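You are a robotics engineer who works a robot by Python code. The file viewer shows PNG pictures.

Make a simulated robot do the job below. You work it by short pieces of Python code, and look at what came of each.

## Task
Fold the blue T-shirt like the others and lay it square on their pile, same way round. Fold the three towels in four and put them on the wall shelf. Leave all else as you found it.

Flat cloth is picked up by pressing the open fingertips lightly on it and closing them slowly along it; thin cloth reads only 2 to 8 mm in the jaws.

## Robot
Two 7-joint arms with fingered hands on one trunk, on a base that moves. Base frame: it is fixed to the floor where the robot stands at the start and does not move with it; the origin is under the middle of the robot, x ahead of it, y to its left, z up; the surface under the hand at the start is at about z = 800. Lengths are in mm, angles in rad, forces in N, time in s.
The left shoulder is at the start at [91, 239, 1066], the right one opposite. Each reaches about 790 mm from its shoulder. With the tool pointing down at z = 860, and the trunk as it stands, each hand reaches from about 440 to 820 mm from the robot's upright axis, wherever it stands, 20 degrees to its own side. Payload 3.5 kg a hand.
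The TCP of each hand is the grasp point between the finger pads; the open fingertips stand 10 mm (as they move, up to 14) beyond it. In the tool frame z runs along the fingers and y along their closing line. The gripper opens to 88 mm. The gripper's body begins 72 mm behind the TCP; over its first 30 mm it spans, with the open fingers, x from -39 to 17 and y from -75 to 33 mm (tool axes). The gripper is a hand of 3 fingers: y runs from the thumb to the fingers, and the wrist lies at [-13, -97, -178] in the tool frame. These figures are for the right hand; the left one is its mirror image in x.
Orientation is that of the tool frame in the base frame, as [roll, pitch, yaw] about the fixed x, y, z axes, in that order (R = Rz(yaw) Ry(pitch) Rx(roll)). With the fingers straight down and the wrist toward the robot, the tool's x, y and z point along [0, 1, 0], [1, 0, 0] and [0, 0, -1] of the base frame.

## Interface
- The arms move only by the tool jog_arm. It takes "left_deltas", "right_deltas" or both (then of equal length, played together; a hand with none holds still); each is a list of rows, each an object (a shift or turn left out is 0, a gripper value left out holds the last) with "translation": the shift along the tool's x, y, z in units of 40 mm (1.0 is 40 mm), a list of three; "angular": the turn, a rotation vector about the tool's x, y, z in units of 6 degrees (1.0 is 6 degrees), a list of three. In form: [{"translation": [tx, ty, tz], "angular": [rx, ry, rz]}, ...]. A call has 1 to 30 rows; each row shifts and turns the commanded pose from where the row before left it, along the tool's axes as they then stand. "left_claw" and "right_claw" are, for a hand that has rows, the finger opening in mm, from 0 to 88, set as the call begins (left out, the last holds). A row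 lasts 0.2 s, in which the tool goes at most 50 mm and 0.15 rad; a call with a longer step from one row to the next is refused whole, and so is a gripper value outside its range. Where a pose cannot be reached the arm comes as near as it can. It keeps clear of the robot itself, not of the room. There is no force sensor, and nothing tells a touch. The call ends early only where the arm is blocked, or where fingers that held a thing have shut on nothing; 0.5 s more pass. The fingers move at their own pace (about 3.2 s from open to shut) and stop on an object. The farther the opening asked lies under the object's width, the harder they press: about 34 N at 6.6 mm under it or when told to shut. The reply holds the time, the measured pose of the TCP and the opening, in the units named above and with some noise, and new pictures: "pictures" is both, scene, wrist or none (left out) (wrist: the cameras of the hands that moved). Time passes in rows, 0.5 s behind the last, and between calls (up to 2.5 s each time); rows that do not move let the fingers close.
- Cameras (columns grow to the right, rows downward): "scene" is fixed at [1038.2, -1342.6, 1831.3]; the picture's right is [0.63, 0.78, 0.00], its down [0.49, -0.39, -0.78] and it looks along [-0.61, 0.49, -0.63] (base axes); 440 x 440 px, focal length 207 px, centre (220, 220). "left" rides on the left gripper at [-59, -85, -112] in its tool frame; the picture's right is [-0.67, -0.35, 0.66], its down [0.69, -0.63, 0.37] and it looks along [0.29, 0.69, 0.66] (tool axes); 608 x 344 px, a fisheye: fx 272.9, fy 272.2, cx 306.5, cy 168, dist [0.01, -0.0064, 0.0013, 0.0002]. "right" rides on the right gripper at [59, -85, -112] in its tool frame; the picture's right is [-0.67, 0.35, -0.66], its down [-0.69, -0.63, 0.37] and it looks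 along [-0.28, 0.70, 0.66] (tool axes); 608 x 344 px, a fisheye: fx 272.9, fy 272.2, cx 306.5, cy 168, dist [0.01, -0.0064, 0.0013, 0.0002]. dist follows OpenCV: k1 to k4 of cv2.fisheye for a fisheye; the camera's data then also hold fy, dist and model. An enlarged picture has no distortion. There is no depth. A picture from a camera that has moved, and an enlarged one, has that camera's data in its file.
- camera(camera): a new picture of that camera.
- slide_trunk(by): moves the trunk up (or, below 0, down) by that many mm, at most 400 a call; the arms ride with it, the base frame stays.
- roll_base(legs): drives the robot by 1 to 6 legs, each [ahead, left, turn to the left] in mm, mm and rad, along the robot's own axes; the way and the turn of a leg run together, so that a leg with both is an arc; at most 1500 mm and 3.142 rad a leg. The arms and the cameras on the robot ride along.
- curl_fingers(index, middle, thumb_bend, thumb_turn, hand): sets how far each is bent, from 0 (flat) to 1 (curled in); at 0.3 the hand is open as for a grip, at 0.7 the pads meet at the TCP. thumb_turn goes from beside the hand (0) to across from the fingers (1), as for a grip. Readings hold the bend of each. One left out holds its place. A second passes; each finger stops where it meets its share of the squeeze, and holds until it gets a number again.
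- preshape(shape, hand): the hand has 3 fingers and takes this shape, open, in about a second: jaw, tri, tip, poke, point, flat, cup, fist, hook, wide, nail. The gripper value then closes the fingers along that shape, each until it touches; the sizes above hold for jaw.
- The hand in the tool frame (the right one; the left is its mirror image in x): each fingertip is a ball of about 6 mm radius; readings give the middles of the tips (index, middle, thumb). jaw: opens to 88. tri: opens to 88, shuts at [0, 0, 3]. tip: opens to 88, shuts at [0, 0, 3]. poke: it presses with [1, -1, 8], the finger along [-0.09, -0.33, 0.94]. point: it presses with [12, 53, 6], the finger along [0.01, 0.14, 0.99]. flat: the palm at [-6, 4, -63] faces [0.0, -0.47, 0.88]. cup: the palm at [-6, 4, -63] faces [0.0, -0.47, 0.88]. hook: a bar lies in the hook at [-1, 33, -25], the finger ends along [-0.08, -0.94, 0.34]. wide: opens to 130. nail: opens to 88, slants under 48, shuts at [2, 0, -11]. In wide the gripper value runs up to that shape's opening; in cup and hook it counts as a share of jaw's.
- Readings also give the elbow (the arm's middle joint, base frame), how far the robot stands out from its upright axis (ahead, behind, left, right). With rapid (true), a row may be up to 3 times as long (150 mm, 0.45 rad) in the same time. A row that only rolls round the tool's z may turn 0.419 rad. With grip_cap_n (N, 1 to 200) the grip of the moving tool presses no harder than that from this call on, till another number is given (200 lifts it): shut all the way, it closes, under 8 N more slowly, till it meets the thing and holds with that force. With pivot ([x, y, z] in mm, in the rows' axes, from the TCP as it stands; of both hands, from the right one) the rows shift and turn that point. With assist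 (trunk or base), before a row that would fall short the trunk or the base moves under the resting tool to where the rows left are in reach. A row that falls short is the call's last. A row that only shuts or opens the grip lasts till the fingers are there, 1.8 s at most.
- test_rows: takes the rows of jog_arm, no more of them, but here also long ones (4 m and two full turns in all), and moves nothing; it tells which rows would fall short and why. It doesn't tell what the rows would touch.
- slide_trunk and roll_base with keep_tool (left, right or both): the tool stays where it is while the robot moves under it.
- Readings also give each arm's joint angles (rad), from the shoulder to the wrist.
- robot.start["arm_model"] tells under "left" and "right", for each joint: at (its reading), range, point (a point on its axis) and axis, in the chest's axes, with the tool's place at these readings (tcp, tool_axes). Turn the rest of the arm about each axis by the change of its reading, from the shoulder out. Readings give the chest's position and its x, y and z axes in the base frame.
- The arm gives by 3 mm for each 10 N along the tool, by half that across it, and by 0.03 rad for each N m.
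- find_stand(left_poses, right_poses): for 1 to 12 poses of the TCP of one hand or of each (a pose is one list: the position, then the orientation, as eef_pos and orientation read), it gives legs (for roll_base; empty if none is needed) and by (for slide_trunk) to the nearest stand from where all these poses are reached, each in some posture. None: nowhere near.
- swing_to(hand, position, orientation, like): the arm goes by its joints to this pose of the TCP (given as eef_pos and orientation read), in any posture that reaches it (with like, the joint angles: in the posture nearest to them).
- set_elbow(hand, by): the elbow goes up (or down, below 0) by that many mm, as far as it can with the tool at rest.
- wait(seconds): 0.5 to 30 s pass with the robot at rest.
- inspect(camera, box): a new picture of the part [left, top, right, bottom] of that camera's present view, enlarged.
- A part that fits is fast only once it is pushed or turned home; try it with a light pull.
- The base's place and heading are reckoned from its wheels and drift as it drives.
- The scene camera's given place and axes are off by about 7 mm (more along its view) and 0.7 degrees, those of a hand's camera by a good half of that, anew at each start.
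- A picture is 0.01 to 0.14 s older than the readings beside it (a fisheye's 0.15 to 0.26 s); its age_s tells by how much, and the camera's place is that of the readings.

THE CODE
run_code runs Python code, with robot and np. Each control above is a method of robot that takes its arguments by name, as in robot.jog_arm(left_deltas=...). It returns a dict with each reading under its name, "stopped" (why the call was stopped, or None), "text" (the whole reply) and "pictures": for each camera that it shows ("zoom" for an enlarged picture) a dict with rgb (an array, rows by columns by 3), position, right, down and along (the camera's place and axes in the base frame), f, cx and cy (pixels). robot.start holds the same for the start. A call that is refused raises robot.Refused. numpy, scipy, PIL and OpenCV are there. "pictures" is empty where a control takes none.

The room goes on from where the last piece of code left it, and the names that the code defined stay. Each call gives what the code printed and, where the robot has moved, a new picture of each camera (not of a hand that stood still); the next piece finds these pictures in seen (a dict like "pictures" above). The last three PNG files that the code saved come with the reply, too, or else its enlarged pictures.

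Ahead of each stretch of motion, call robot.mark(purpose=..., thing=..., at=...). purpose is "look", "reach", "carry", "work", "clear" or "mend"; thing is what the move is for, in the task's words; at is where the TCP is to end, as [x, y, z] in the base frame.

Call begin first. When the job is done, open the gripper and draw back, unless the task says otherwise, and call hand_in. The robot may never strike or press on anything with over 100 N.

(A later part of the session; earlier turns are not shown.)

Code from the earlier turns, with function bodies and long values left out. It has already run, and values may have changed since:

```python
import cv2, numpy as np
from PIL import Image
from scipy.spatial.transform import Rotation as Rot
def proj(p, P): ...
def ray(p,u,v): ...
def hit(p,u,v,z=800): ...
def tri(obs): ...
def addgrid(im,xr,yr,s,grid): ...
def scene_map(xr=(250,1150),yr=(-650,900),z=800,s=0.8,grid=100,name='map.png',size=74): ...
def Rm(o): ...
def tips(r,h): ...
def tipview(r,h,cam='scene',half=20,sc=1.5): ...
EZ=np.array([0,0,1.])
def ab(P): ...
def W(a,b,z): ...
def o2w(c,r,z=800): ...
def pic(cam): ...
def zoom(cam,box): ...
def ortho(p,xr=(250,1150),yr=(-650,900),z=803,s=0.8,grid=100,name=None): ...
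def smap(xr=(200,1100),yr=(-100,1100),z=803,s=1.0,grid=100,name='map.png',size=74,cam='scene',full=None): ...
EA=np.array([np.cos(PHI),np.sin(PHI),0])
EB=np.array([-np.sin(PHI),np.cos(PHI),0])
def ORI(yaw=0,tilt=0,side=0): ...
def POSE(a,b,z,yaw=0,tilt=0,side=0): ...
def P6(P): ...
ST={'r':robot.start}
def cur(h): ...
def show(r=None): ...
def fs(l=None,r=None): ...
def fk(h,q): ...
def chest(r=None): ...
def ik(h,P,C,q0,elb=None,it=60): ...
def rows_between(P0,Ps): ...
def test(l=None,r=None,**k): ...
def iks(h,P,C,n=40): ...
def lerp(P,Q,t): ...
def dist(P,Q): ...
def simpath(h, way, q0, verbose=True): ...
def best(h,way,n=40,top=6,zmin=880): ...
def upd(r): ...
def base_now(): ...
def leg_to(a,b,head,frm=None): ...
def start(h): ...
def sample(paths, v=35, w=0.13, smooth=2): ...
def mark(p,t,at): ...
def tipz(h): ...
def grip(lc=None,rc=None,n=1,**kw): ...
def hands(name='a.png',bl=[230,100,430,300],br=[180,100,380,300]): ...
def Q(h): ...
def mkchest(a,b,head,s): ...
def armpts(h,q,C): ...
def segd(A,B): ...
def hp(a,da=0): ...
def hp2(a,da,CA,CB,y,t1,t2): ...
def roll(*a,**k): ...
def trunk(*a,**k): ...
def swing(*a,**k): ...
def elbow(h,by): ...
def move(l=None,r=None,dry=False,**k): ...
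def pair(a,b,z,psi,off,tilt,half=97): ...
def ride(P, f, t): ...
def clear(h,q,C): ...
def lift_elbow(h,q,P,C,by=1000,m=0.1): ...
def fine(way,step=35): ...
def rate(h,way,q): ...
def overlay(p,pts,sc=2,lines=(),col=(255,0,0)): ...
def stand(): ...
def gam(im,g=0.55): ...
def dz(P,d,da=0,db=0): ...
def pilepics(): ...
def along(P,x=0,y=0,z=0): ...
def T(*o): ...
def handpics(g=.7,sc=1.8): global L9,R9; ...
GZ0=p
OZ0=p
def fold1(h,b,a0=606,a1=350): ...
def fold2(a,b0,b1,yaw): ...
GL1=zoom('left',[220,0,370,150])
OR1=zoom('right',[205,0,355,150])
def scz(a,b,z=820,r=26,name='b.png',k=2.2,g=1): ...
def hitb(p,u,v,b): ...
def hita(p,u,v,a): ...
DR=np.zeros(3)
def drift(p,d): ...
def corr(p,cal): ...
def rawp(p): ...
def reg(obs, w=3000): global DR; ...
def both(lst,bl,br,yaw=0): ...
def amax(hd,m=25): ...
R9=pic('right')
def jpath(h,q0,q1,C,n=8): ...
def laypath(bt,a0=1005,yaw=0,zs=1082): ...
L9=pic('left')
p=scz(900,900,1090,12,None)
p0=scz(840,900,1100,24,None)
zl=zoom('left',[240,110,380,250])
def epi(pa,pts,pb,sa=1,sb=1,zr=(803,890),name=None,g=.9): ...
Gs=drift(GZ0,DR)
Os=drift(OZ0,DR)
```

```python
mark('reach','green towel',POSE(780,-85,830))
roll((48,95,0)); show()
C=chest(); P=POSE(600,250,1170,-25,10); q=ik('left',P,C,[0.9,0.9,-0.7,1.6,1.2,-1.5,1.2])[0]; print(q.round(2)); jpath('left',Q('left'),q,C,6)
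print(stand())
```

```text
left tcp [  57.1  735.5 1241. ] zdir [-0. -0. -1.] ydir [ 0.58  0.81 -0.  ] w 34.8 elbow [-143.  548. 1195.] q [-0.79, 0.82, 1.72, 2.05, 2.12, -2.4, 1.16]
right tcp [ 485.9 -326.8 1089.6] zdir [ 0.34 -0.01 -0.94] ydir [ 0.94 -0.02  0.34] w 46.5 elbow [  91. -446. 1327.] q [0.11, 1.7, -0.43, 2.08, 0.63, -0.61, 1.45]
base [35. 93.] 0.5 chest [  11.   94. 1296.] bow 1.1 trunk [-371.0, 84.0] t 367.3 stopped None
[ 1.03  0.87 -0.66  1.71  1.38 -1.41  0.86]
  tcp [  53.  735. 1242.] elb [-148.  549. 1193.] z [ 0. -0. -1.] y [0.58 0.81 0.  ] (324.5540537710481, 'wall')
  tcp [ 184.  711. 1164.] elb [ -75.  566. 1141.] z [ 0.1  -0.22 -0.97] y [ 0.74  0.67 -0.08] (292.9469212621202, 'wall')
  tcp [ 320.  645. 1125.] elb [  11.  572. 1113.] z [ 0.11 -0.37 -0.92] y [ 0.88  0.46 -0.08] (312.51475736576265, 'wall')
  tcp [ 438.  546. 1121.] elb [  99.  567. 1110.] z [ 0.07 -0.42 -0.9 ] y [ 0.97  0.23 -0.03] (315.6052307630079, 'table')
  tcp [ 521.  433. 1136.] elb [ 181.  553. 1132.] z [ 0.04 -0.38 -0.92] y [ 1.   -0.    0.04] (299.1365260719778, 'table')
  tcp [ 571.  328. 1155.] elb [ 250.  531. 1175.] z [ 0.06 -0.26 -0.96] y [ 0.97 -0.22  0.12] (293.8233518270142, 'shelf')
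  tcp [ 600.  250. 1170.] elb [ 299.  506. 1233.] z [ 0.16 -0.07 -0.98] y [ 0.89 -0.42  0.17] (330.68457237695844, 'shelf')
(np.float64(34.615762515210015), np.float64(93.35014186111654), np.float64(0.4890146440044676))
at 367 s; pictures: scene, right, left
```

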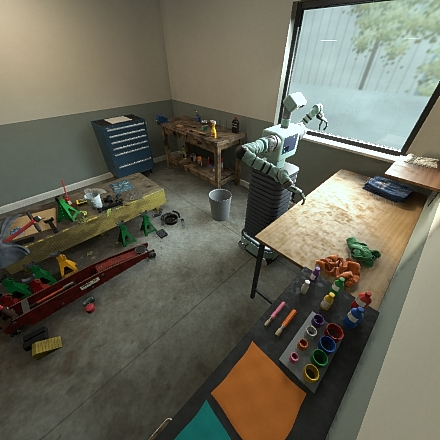

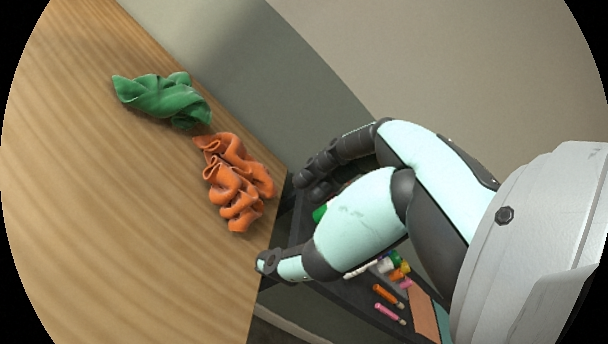

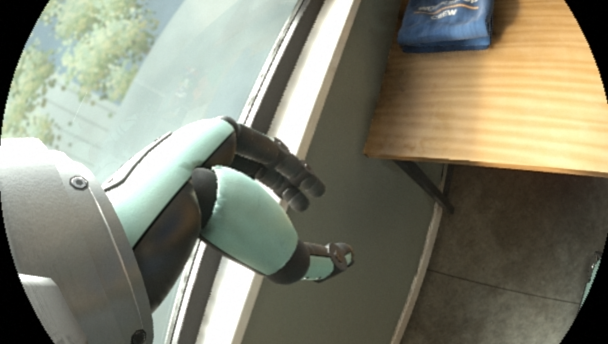

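```python
GR2=zoom('right',[105,45,220,160]); OR2=zoom('right',[175,122,290,237])
swing('left',P,like=q); trunk(-175); show()
GL3=None; handpics()
Image.fromarray(np.hstack([gam(GR2['rgb'],.85),gam(OR2['rgb'],.9)])).save('a.png')
```

```text
left tcp [598.4 250.2 997. ] zdir [ 0.16 -0.07 -0.98] ydir [ 0.89 -0.42  0.17] w 34.8 elbow [ 329.  544. 1084.] q [1.19, 1.11, -0.73, 1.98, 1.43, -1.38, 1.06]
right tcp [ 487.8 -328.3  914.1] zdir [ 0.34 -0.   -0.94] ydir [ 0.94 -0.02  0.34] w 46.5 elbow [  78. -449. 1115.] q [-0.46, 1.54, 0.36, 2.21, 0.78, -0.7, 1.23]
base [35. 93.] 0.5 chest [  62.   92. 1118.] bow 10.2 trunk [-196.0, 259.0] t 373.8 stopped None
at 374 s; pictures: scene, right, left, c.png, a.png
```

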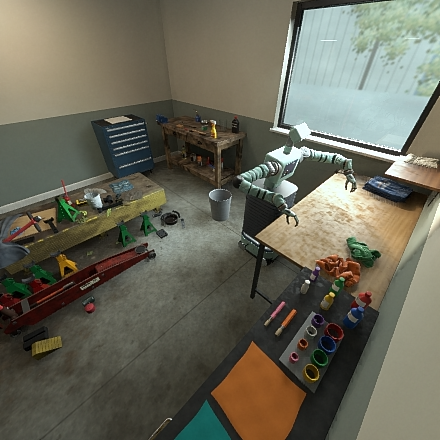

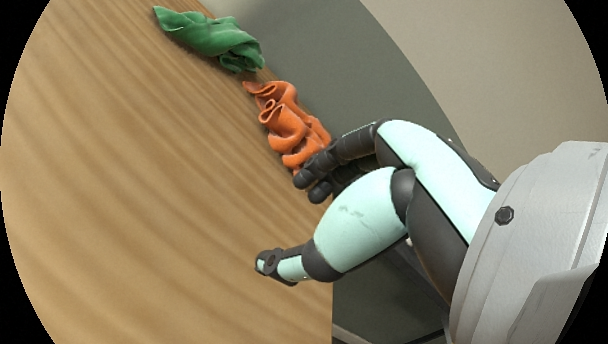

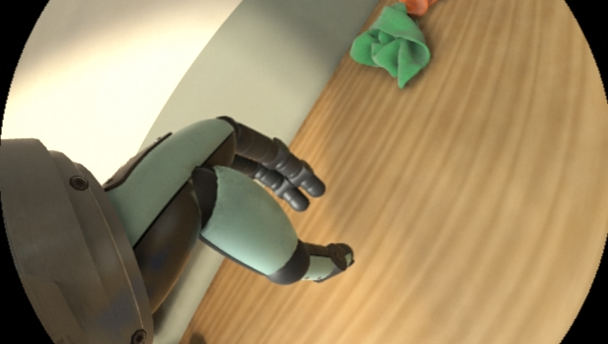

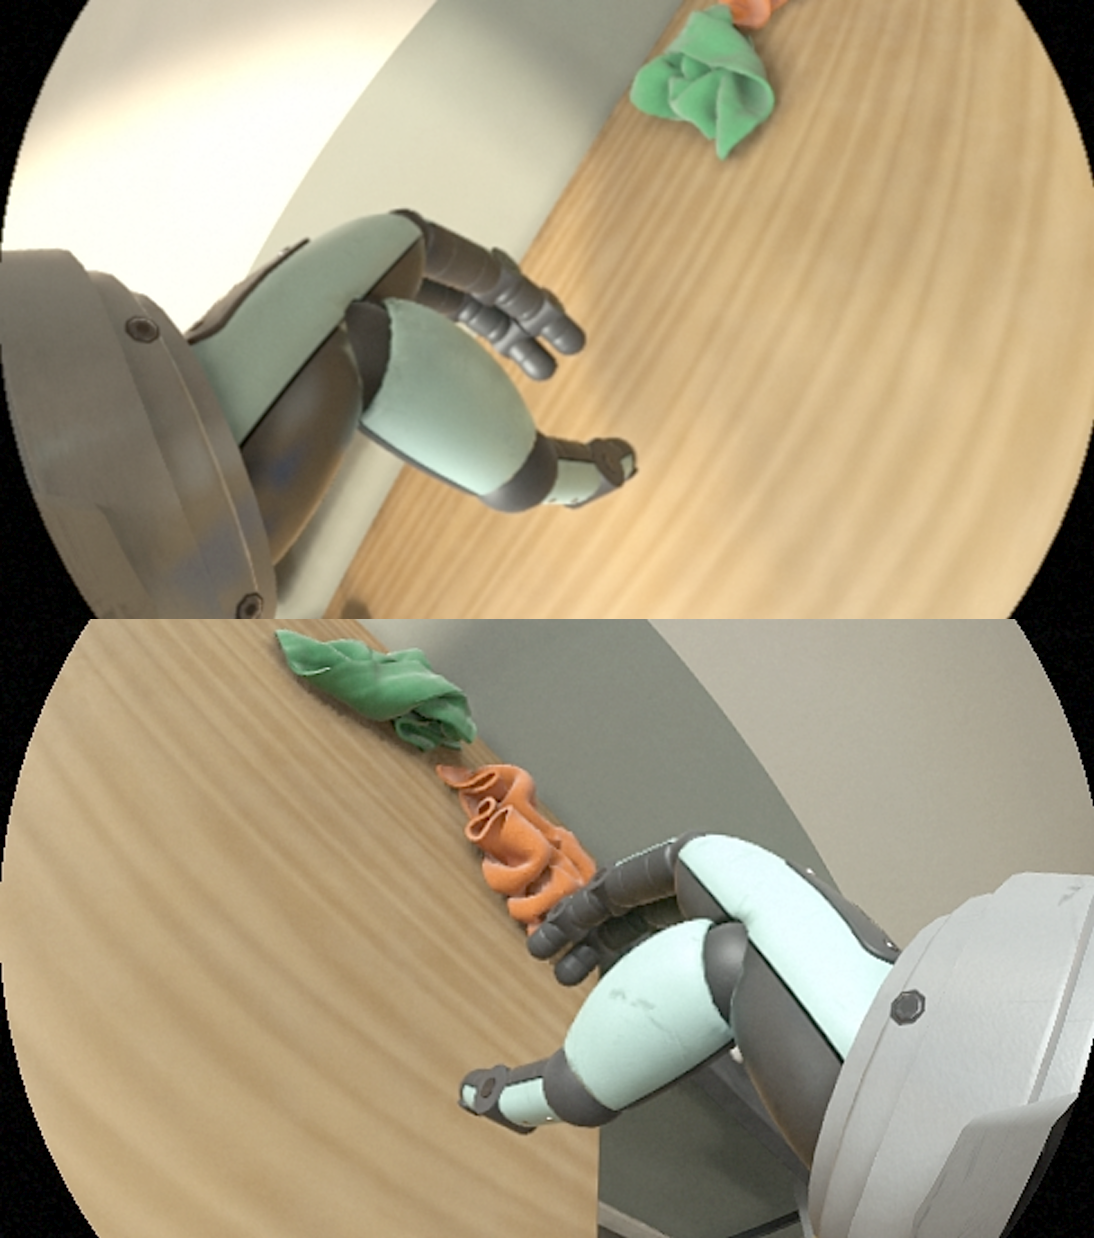

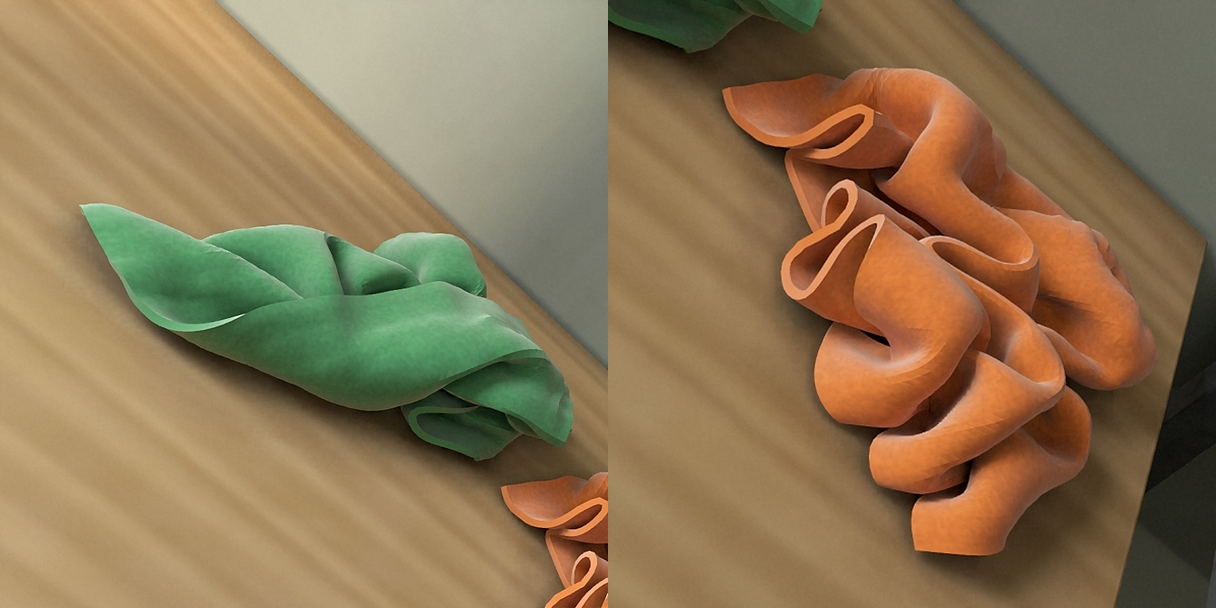

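```python
GL3=zoom('left',[345,0,440,95]); GR3=zoom('right',[145,0,225,80]); Gs3=scz(800,-30,820,12,None)
Image.fromarray(np.hstack([gam(GL3['rgb'],1.1),gam(GR3['rgb'],.85),cv2.resize(Gs3['rgb'],(608,608),interpolation=cv2.INTER_CUBIC)])).save('a.png')
print(T((GR2,82,205),(L9,722/1.8,157/1.8),(R9,276/1.8,(631-619)/1.8)))
```

```text
([812.0, -2.0, 807.0], 1.4)
at 374 s; pictures: a.png
```

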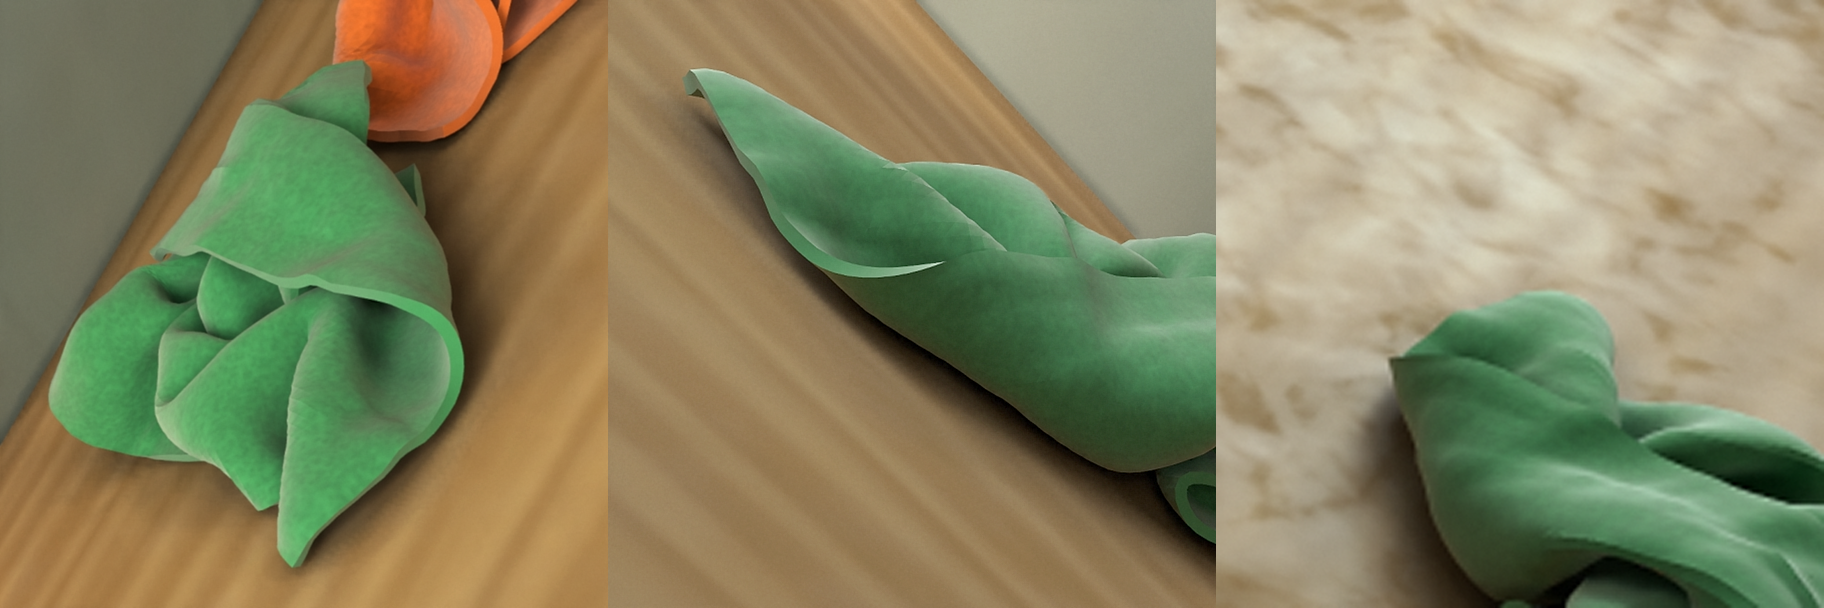

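```python
print('tip',T((GL3,295,562),(GR3,690-608,80),(GR2,82,205)))
print('other tip',ab(hit(GL3,260,510,805)).round(), 'ridge top',[ab(hit(GL3,u,v,z)).round().tolist() for u,v,z in [(285,470,820),(292,400,830)]],'near edge',[ab(hit(GL3,u,v,z)).round().tolist() for u,v,z in [(350,505,806),(400,455,806)]])
im=[ortho(p,(760,900),(-110,40),810,4,20) for p in (GL3,GR2)]; Image.fromarray(np.hstack(im)).save('a.png')
C=chest()
for t in (10,15,20,25):
    w=[start('right'),POSE(720,-150,920,10,20),POSE(805,-25,870,10,t),POSE(812,-22,812,10,t),POSE(760,-20,950,10,30),POSE(640,0,1200,10,45),POSE(620,0,1400,10,50)]
    print(t,rate('right',[(P,C) for P in w],Q('right')))
```

```text
tip ([812.0, -2.0, 805.0], 2.5)
other tip [842. -27. 805.] ridge top [[822.0, -31.0, 820.0], [827.0, -56.0, 830.0]] near edge [[797.0, -24.0, 806.0], [788.0, -44.0, 806.0]]
10 (np.float64(5.8), 0.16, (98, 'table'), array([ 1.89058346,  0.82826566, -0.54178911,  1.64173285,  1.17765597,
       -1.73686251,  1.31477501]))
15 (np.float64(0.5), 0.31, (86, 'table'), array([ 1.84103497,  0.73750156, -0.41827676,  1.63847364,  1.12987425,
       -1.81880816,  1.26333726]))
20 (np.float64(0.4), 0.31, (73, 'table'), array([ 1.82105393,  0.68952002, -0.35924266,  1.63709632,  1.10261433,
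       -1.85697313,  1.23468133]))
25 (np.float64(0.4), 0.31, (59, 'table'), array([ 1.80830622,  0.65325993, -0.31676744,  1.63619796,  1.08099329,
       -1.88362017,  1.21218232]))
at 374 s; pictures: a.png
```

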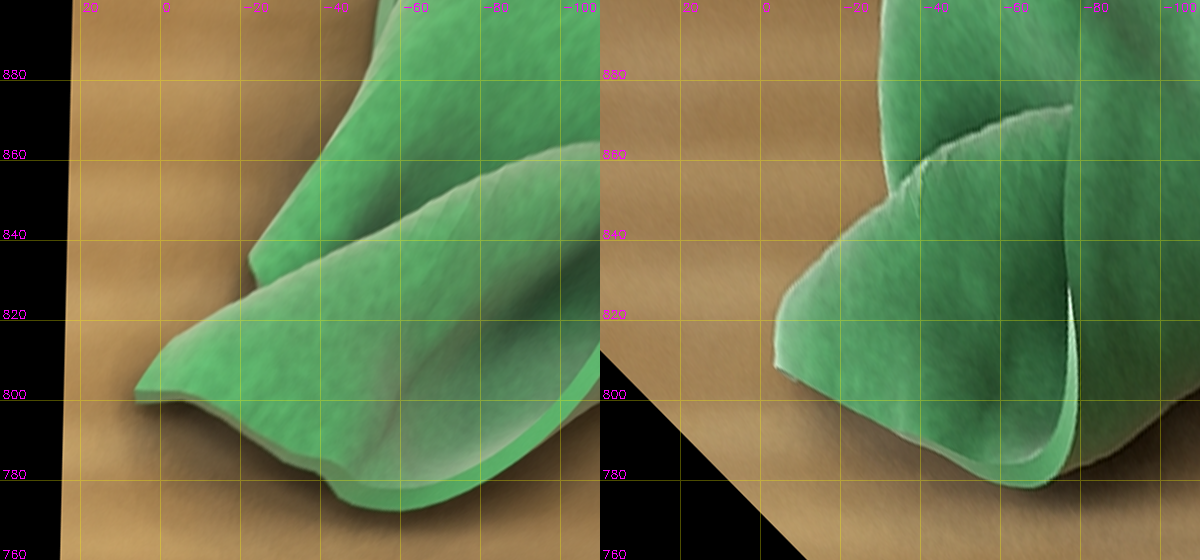

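```python
mark('reach','green towel',POSE(811,-19,812))
move(r=[POSE(640,-200,935,5,18),POSE(770,-50,905,12,17),POSE(808,-19,860,15,16),POSE(809,-19,828,15,16)],v=[40,38,25,12],rc=38); show(); print(tipz('right'))
zr=zoom('right',[180,110,380,310]); p=scz(805,-20,820,9,None); Image.fromarray(np.hstack([gam(zr['rgb'],.85),cv2.resize(p['rgb'],(608,608),interpolation=cv2.INTER_CUBIC)])).save('a.png')
```

```text
left tcp [599.8 251.5 994.7] zdir [ 0.15 -0.07 -0.99] ydir [ 0.89 -0.42  0.17] w 34.8 elbow [ 329.  544. 1083.] q [1.19, 1.11, -0.73, 1.99, 1.43, -1.38, 1.06]
right tcp [811.7 -19.  827.8] zdir [ 0.27  0.07 -0.96] ydir [0.93 0.25 0.28] w 35.7 elbow [ 404. -162. 1017.] q [1.31, 0.38, -0.81, 0.64, 0.94, -0.66, 0.48]
base [35. 93.] 0.5 chest [  65.   93. 1118.] bow 10.4 trunk [-196.0, 259.0] t 377.4 stopped None
[[834.2, -7.8, 831.2], [838.7, -22.6, 831.4], [788.8, -24.9, 817.9]]
at 378 s; pictures: scene, right, a.png
```

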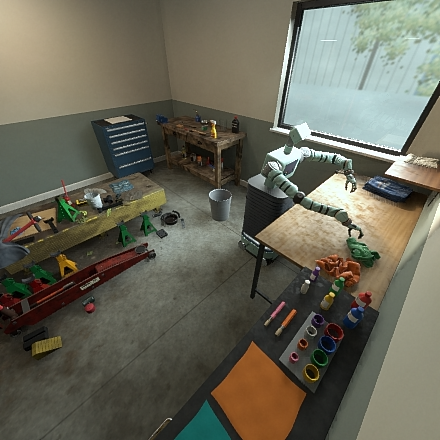

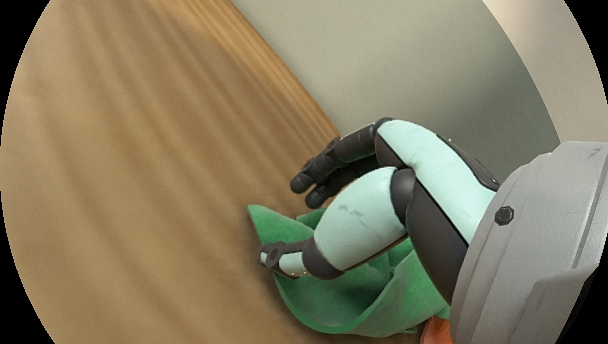

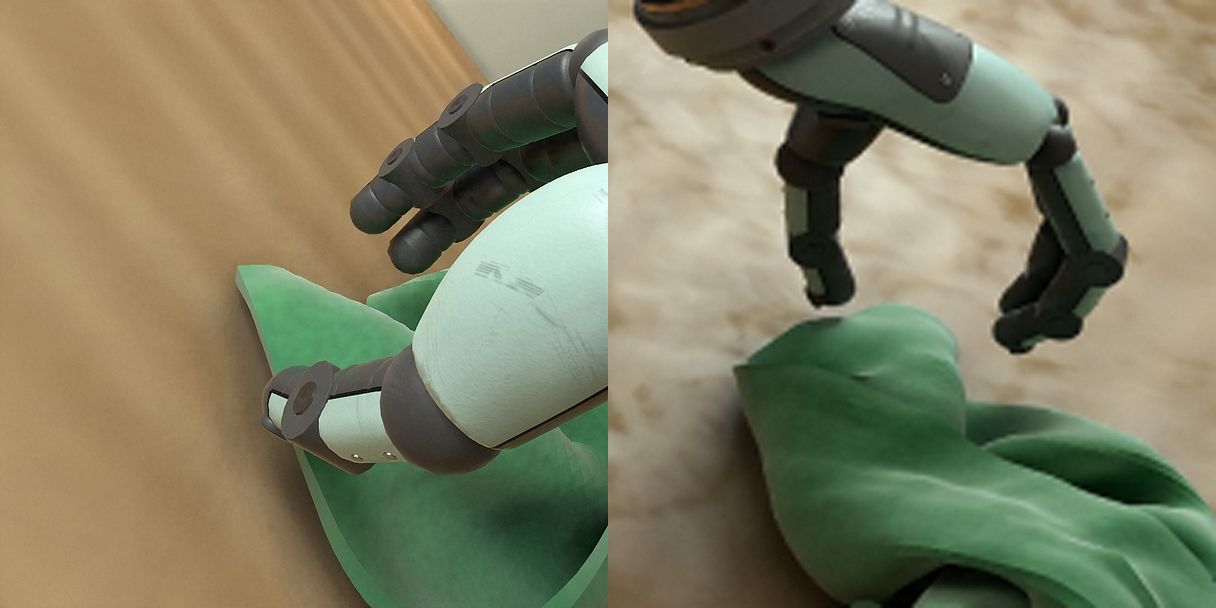

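```python
move(r=[POSE(798,-20,825,15,17),POSE(798,-20,818.5,15,17)],v=6); print(tipz('right'))
move(r=[POSE(808,-18,813.5,15,17)],v=1.6,hold=2,rc=0,grip_cap_n=20); print(tipz('right'),ST['r']['right_grip_width'])
mark('work','green towel',POSE(620,0,1400))
move(r=[POSE(800,-15,865,15,22)],v=14)
zr=zoom('right',[180,130,380,330]); p=scz(805,-40,840,14,None); Image.fromarray(np.hstack([gam(zr['rgb'],.85),cv2.resize(p['rgb'],(608,608),interpolation=cv2.INTER_CUBIC)])).save('a.png')
```

```text
[[822.0, -8.0, 822.1], [826.6, -22.8, 822.3], [776.9, -25.1, 807.8]]
[[810.5, -11.6, 811.6], [809.9, -27.3, 809.7], [813.1, -17.4, 813.7]] 0.0
at 383 s; pictures: scene, right, a.png
```

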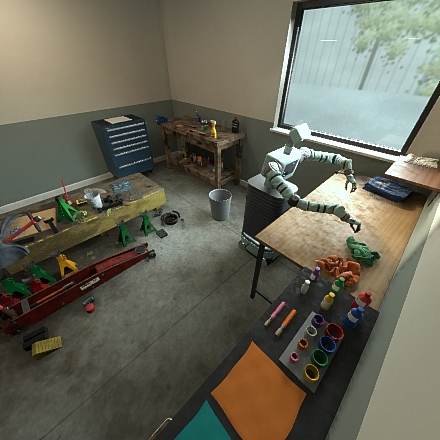

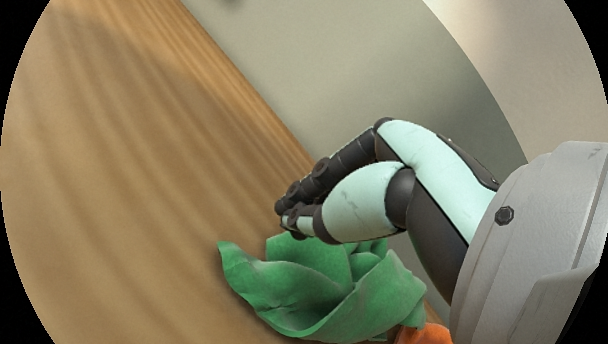

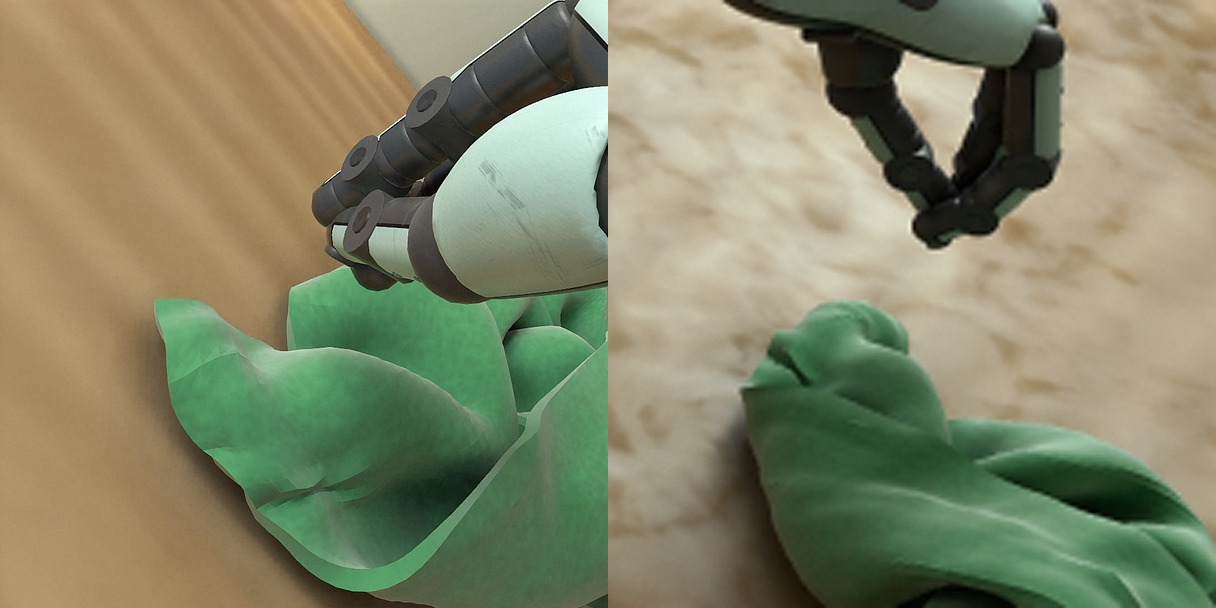

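```python
tr=tips(ST['r'],'right'); tl=tips(ST['r'],'left')
pa=scz(*ab(tr[1]),5,None); pb=scz(*ab(tl[2]),8,None)
Image.fromarray(np.hstack([overlay(pa,list(tr),1.5),overlay(pb,list(tl),1.5)])).save('a.png')
GL4=zoom('left',[370,30,440,100]); GR4=zoom('right',[205,215,335,344])
im=[ortho(p,(760,900),(-110,40),812,4,20) for p in (GL4,GR4)]; Image.fromarray(np.hstack(im)).save('b.png')
print(ST['r']['text'][-700:])
```

```text
4, 1.066]
left_elbow: [269.0, 576.0, 1083.0]
right_eef_pos: [797.6, 70.3, 865.2]
right_orientation: [2.756, 0.005, 1.935]
right_grip_width: 0.0
right_shape: jaw
right_bend: [0.69, 0.72, 0.72, 1.0]
right_fingertips: [[6.1, 4.0, 4.6], [-8.7, -0.4, 1.9], [0.1, 0.3, 0.7]]
right_joint angles: [1.237, 0.497, -0.801, 0.972, 0.745, -0.742, 0.752]
right_elbow: [414.0, -160.0, 1006.0]
right joints allow a turn about the tool's z of: [1.222, -0.175]
trunk travel left (down, up): [-196.0, 259.0]
robot x, y, heading: [24.5, 96.5, 0.115]
stands out: [790.0, 260.0, 520.0, 370.0]
chest position: [54.8, 99.6, 1116.4]
chest axes: [[0.9775, 0.1077, -0.1815], [-0.1096, 0.994, -0.0004], [0.1804, 0.0203, 0.9834]]
at 383 s; pictures: a.png, b.png
```

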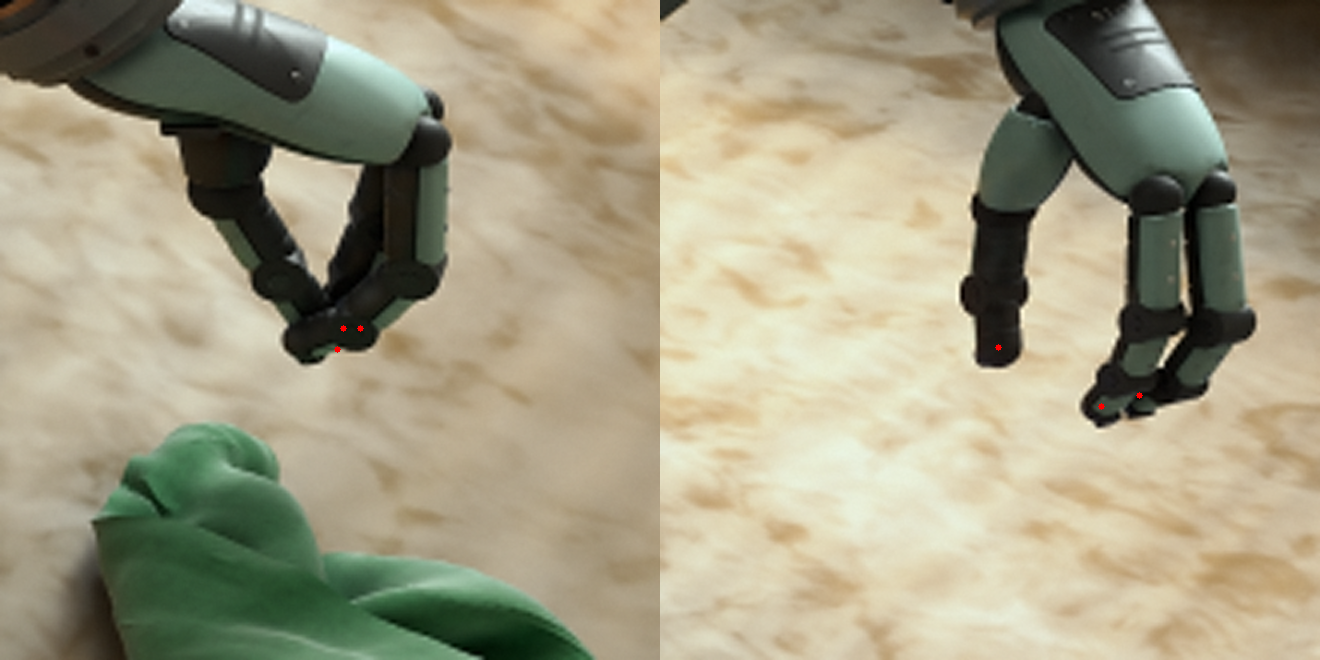

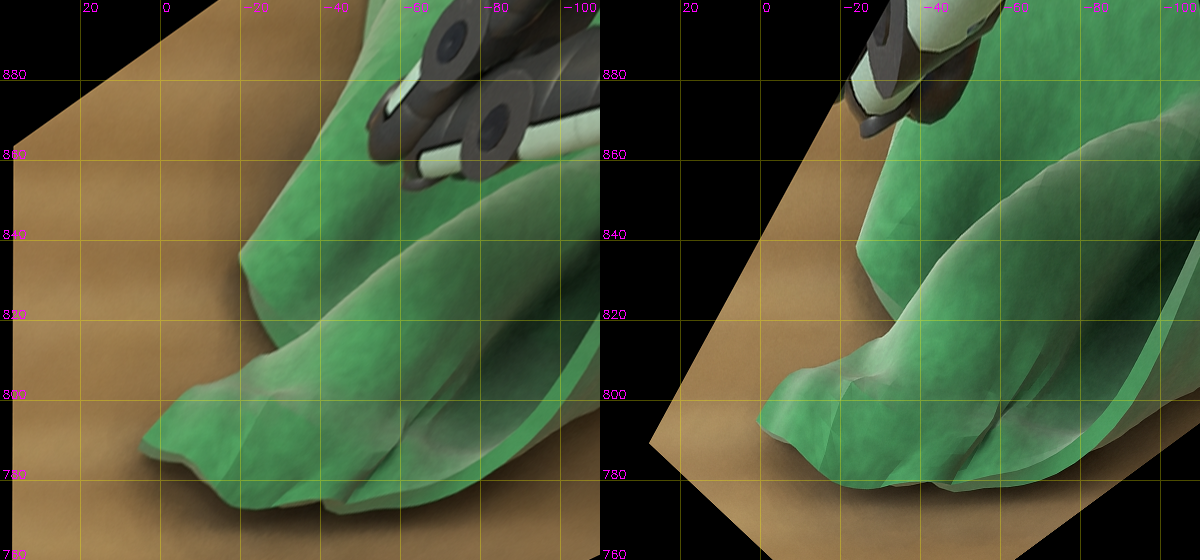

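```python
mark('mend','green towel',POSE(803,-42,812))
move(r=[POSE(800,-38,850,22,14)],v=3,hold=1,rc=50)
move(r=[POSE(800,-42,817.5,22,12)],v=10); print(tipz('right'),ST['r']['right_grip_width'])
z0=zoom('right',[180,130,380,330])
move(r=[POSE(804,-41,812,22,11)],v=1.2,hold=5,rc=0); print(tipz('right'),ST['r']['right_grip_width'])
mark('work','green towel',POSE(620,0,1400))
move(r=[POSE(795,-35,865,20,20)],v=14); print(ST['r']['right_grip_width'])
zr=zoom('right',[180,130,380,330]); p=scz(805,-40,840,14,None); Image.fromarray(np.hstack([gam(z0['rgb'],.85),gam(zr['rgb'],.85),cv2.resize(p['rgb'],(608,608),interpolation=cv2.INTER_CUBIC)])).save('a.png')
```

```text
[[827.3, -26.1, 818.7], [834.6, -37.8, 819.2], [774.6, -52.0, 808.1]] 50.1
[[805.6, -36.2, 811.1], [811.3, -48.2, 809.5], [794.5, -45.8, 808.9]] 0.0
0.0
at 390 s; pictures: scene, right, a.png
```

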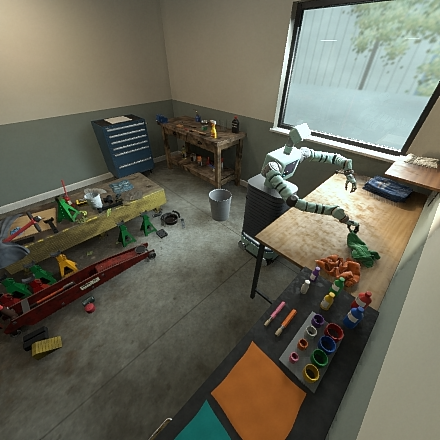

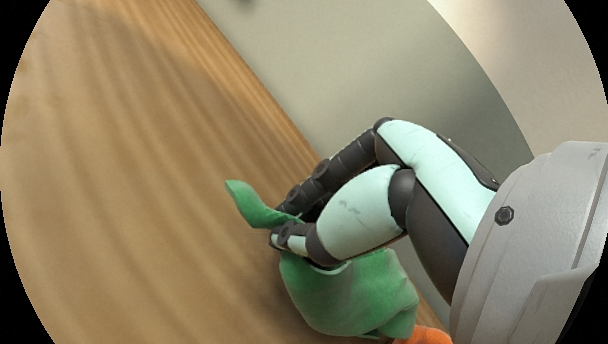

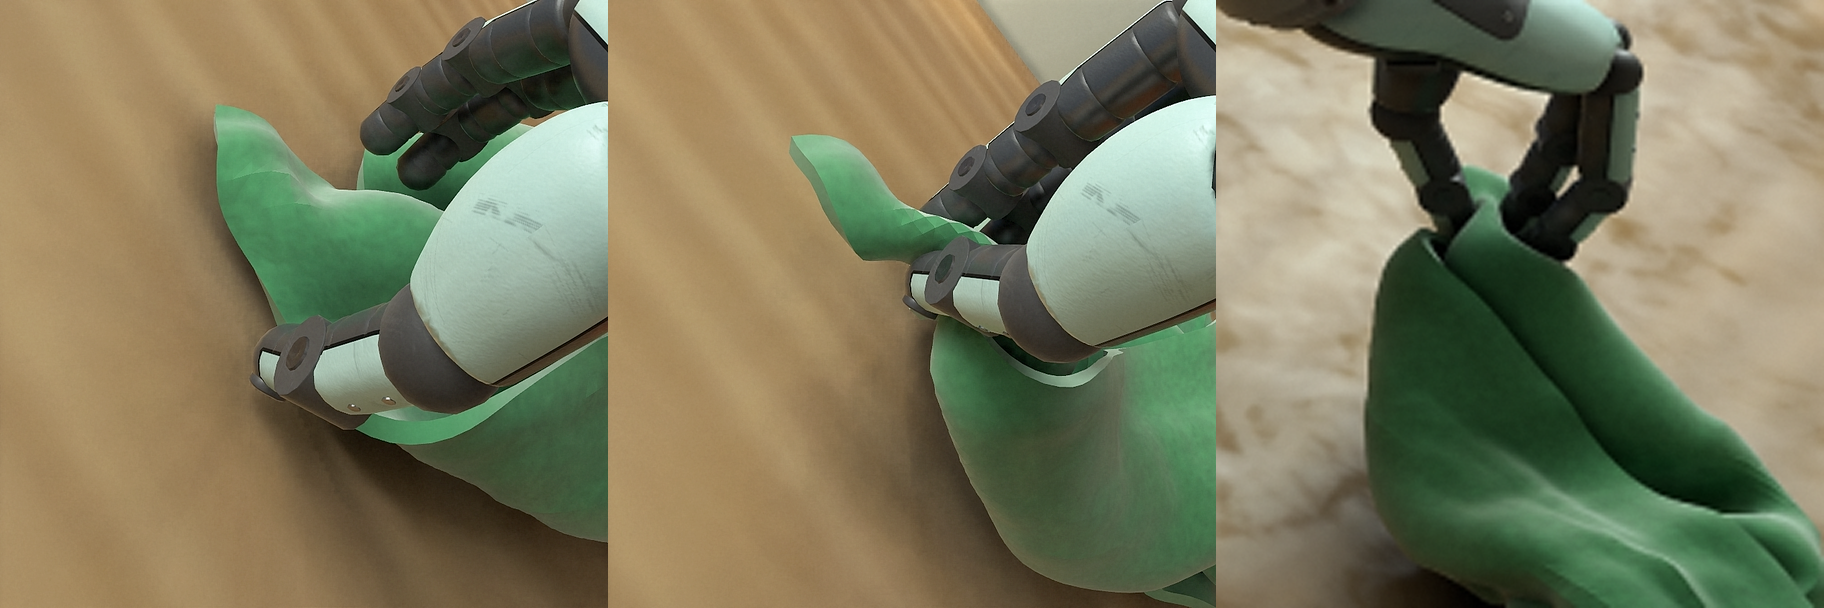

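```python
move(r=[POSE(770,-20,980,15,28),POSE(720,-10,1150,10,40),POSE(640,0,1370,10,50)],v=[28,38,38],hold=3); show()
def hangpics(a,b,z,r=48):
    global HS,L9,R9
    HS=scz(a,b,z,r,'b.png',g=.75); handpics(.8)
hangpics(640,0,1130)
```

```text
left tcp [599.7 251.3 994.7] zdir [ 0.15 -0.07 -0.99] ydir [ 0.89 -0.42  0.17] w 34.8 elbow [ 329.  544. 1083.] q [1.19, 1.11, -0.73, 1.98, 1.43, -1.38, 1.06]
right tcp [6.3900e+02 4.0000e-01 1.3693e+03] zdir [ 0.76  0.13 -0.64] ydir [0.63 0.11 0.77] w 0.0 elbow [ 404. -233. 1196.] q [1.77, 0.76, -0.45, 1.69, 1.08, -1.75, 1.27]
base [35. 93.] 0.5 chest [  64.   93. 1117.] bow 10.4 trunk [-196.0, 259.0] t 395.1 stopped None
at 396 s; pictures: scene, right, b.png, c.png
```

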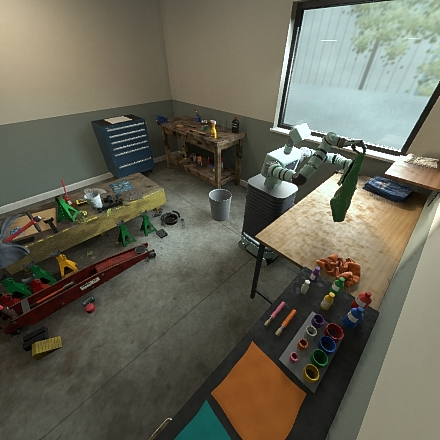

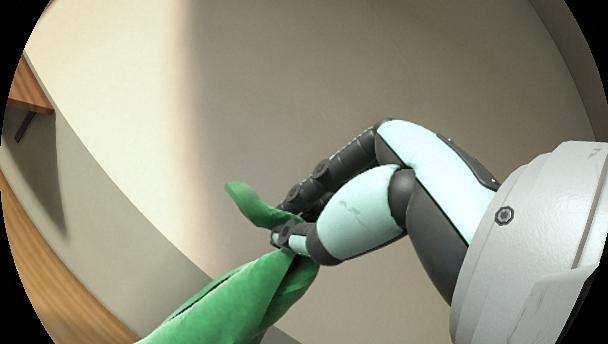

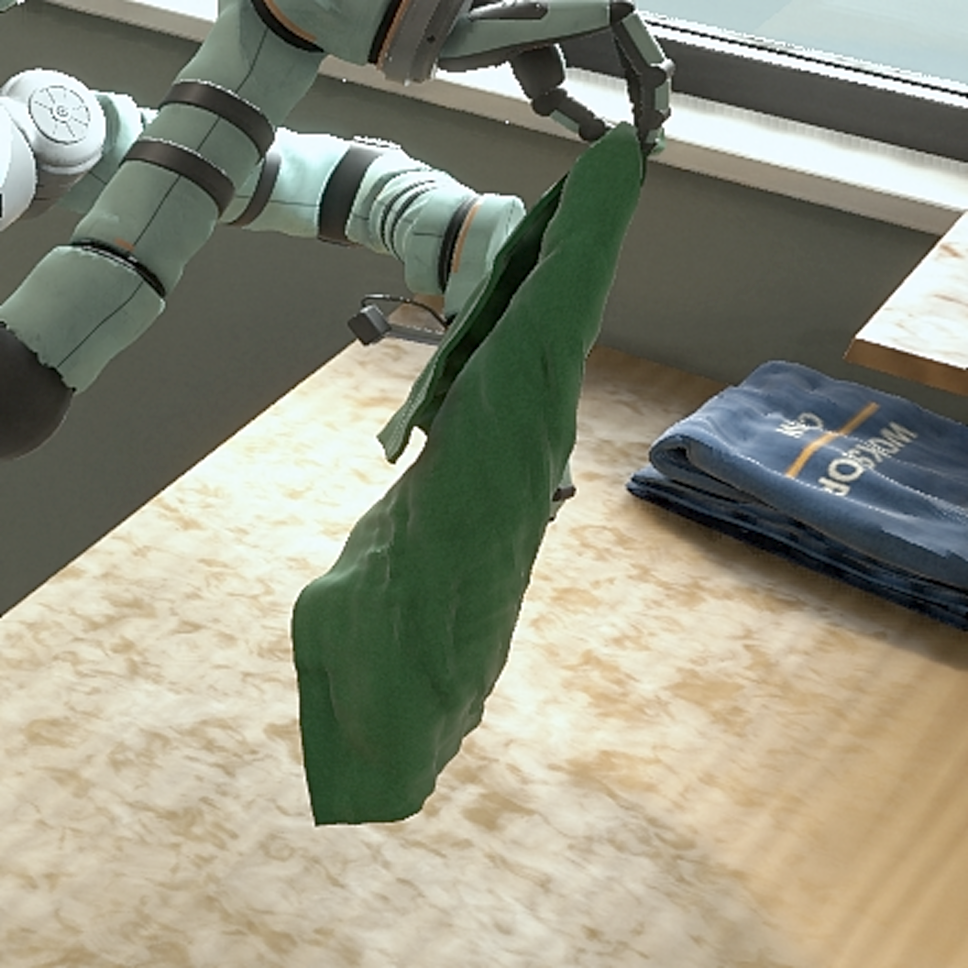

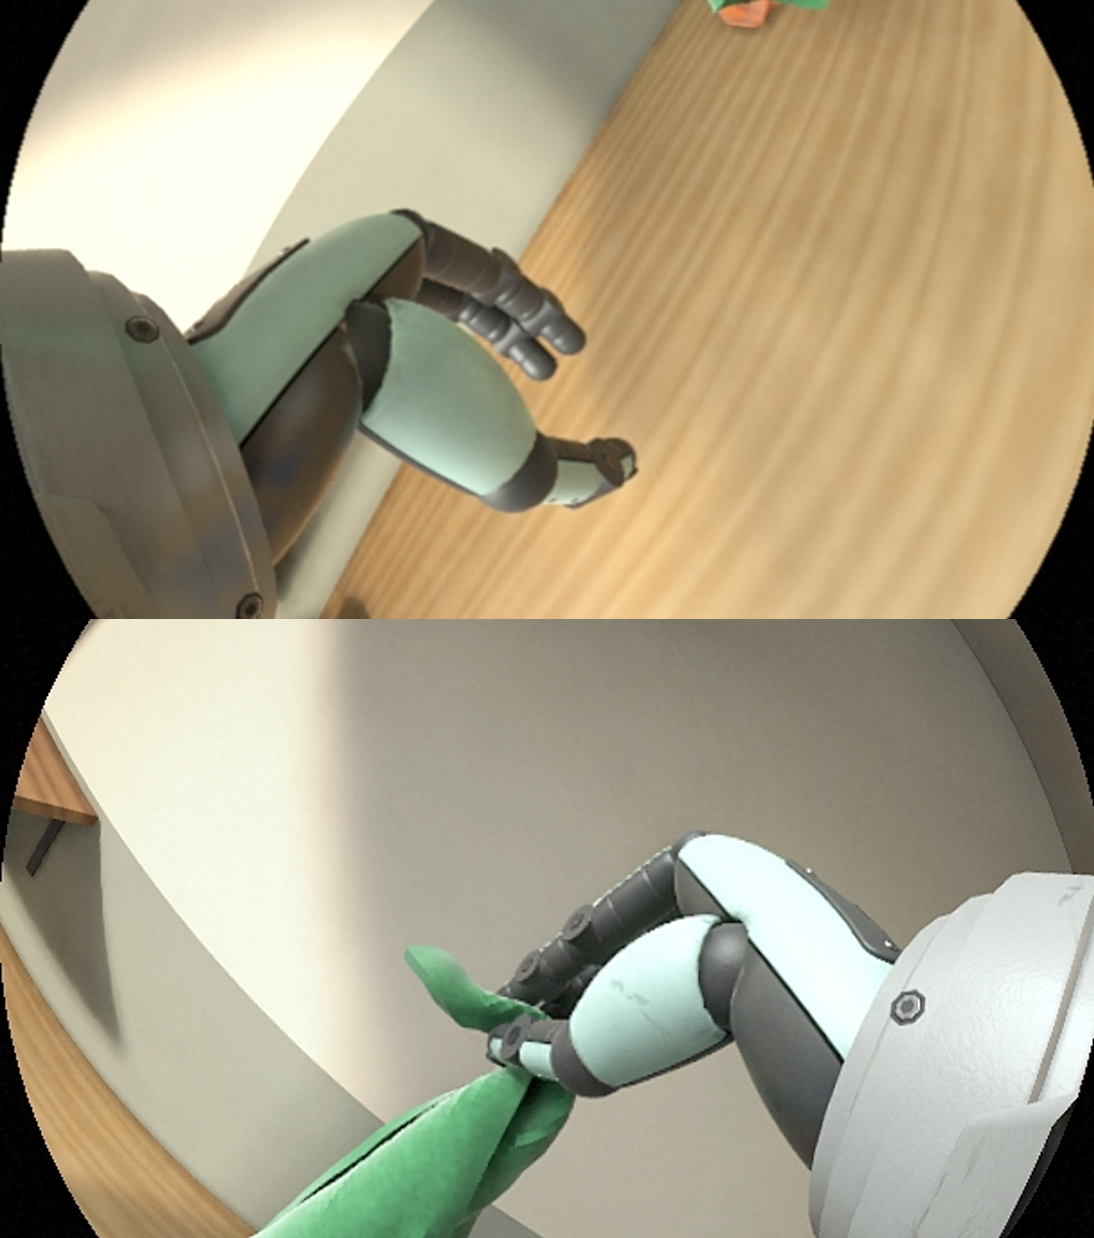

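```python
def HAND(h,a,b,z,head,pitch=0,roll_=0):
    # fingers point along heading (deg from +a, + to the left), pitched down; inner (camera) side up
    hd,pt=np.radians(head),np.radians(pitch)
    zz=np.cos(pt)*(np.cos(hd)*EA+np.sin(hd)*EB)-np.sin(pt)*EZ
    up=EZ-zz*(EZ@zz); up/=np.linalg.norm(up); xx=up if h=='right' else -up
    R_=np.column_stack([xx,np.cross(zz,xx),zz])@Rot.from_euler('z',np.radians(roll_)).as_matrix()
    return (W(a,b,z),R_)
C=chest()
for hd in (-60,-80,-100):
    P=HAND('left',600,190,990,hd,10); print(hd,rate('left',[(start('left'),C),(P,C),(HAND('left',640,40,960,hd,0),C)],Q('left')))
P=HAND('left',600,190,990,-75,10)
mark('reach','green towel',POSE(660,40,960))
move(l=[P],v=25,w=.14,lc=50); show(); hangpics(640,0,1130)
```

```text
-60 (np.float64(0.6), 0.39, (14, 'table'), array([ 0.59499473, -0.01552262, -0.3969318 ,  1.68124394, -0.14164087,
       -0.59311126,  2.13297187]))
-80 (np.float64(0.6), 0.54, (19, 'table'), array([ 0.7249922 ,  0.23874251, -0.44754689,  1.58364146,  0.75900392,
       -0.41884692,  1.51044766]))
-100 (np.float64(0.6), 0.54, (57, 'table'), array([ 0.88566338,  0.33932998, -0.4754166 ,  1.31955433,  1.97253147,
       -0.61612994,  0.58454997]))
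left tcp [600.4 189.2 990. ] zdir [ 0.25 -0.95 -0.17] ydir [0.97 0.25 0.01] w 48.9 elbow [247. 497. 899.] q [0.56, 0.67, -0.3, 2.01, 0.9, -0.7, 1.76]
right tcp [6.3900e+02 3.0000e-01 1.3691e+03] zdir [ 0.76  0.13 -0.64] ydir [0.63 0.11 0.77] w 0.0 elbow [ 404. -233. 1196.] q [1.77, 0.76, -0.45, 1.69, 1.08, -1.75, 1.27]
base [35. 93.] 0.5 chest [  64.   93. 1117.] bow 10.4 trunk [-196.0, 259.0] t 399.3 stopped None
at 400 s; pictures: scene, left, b.png, c.png
```

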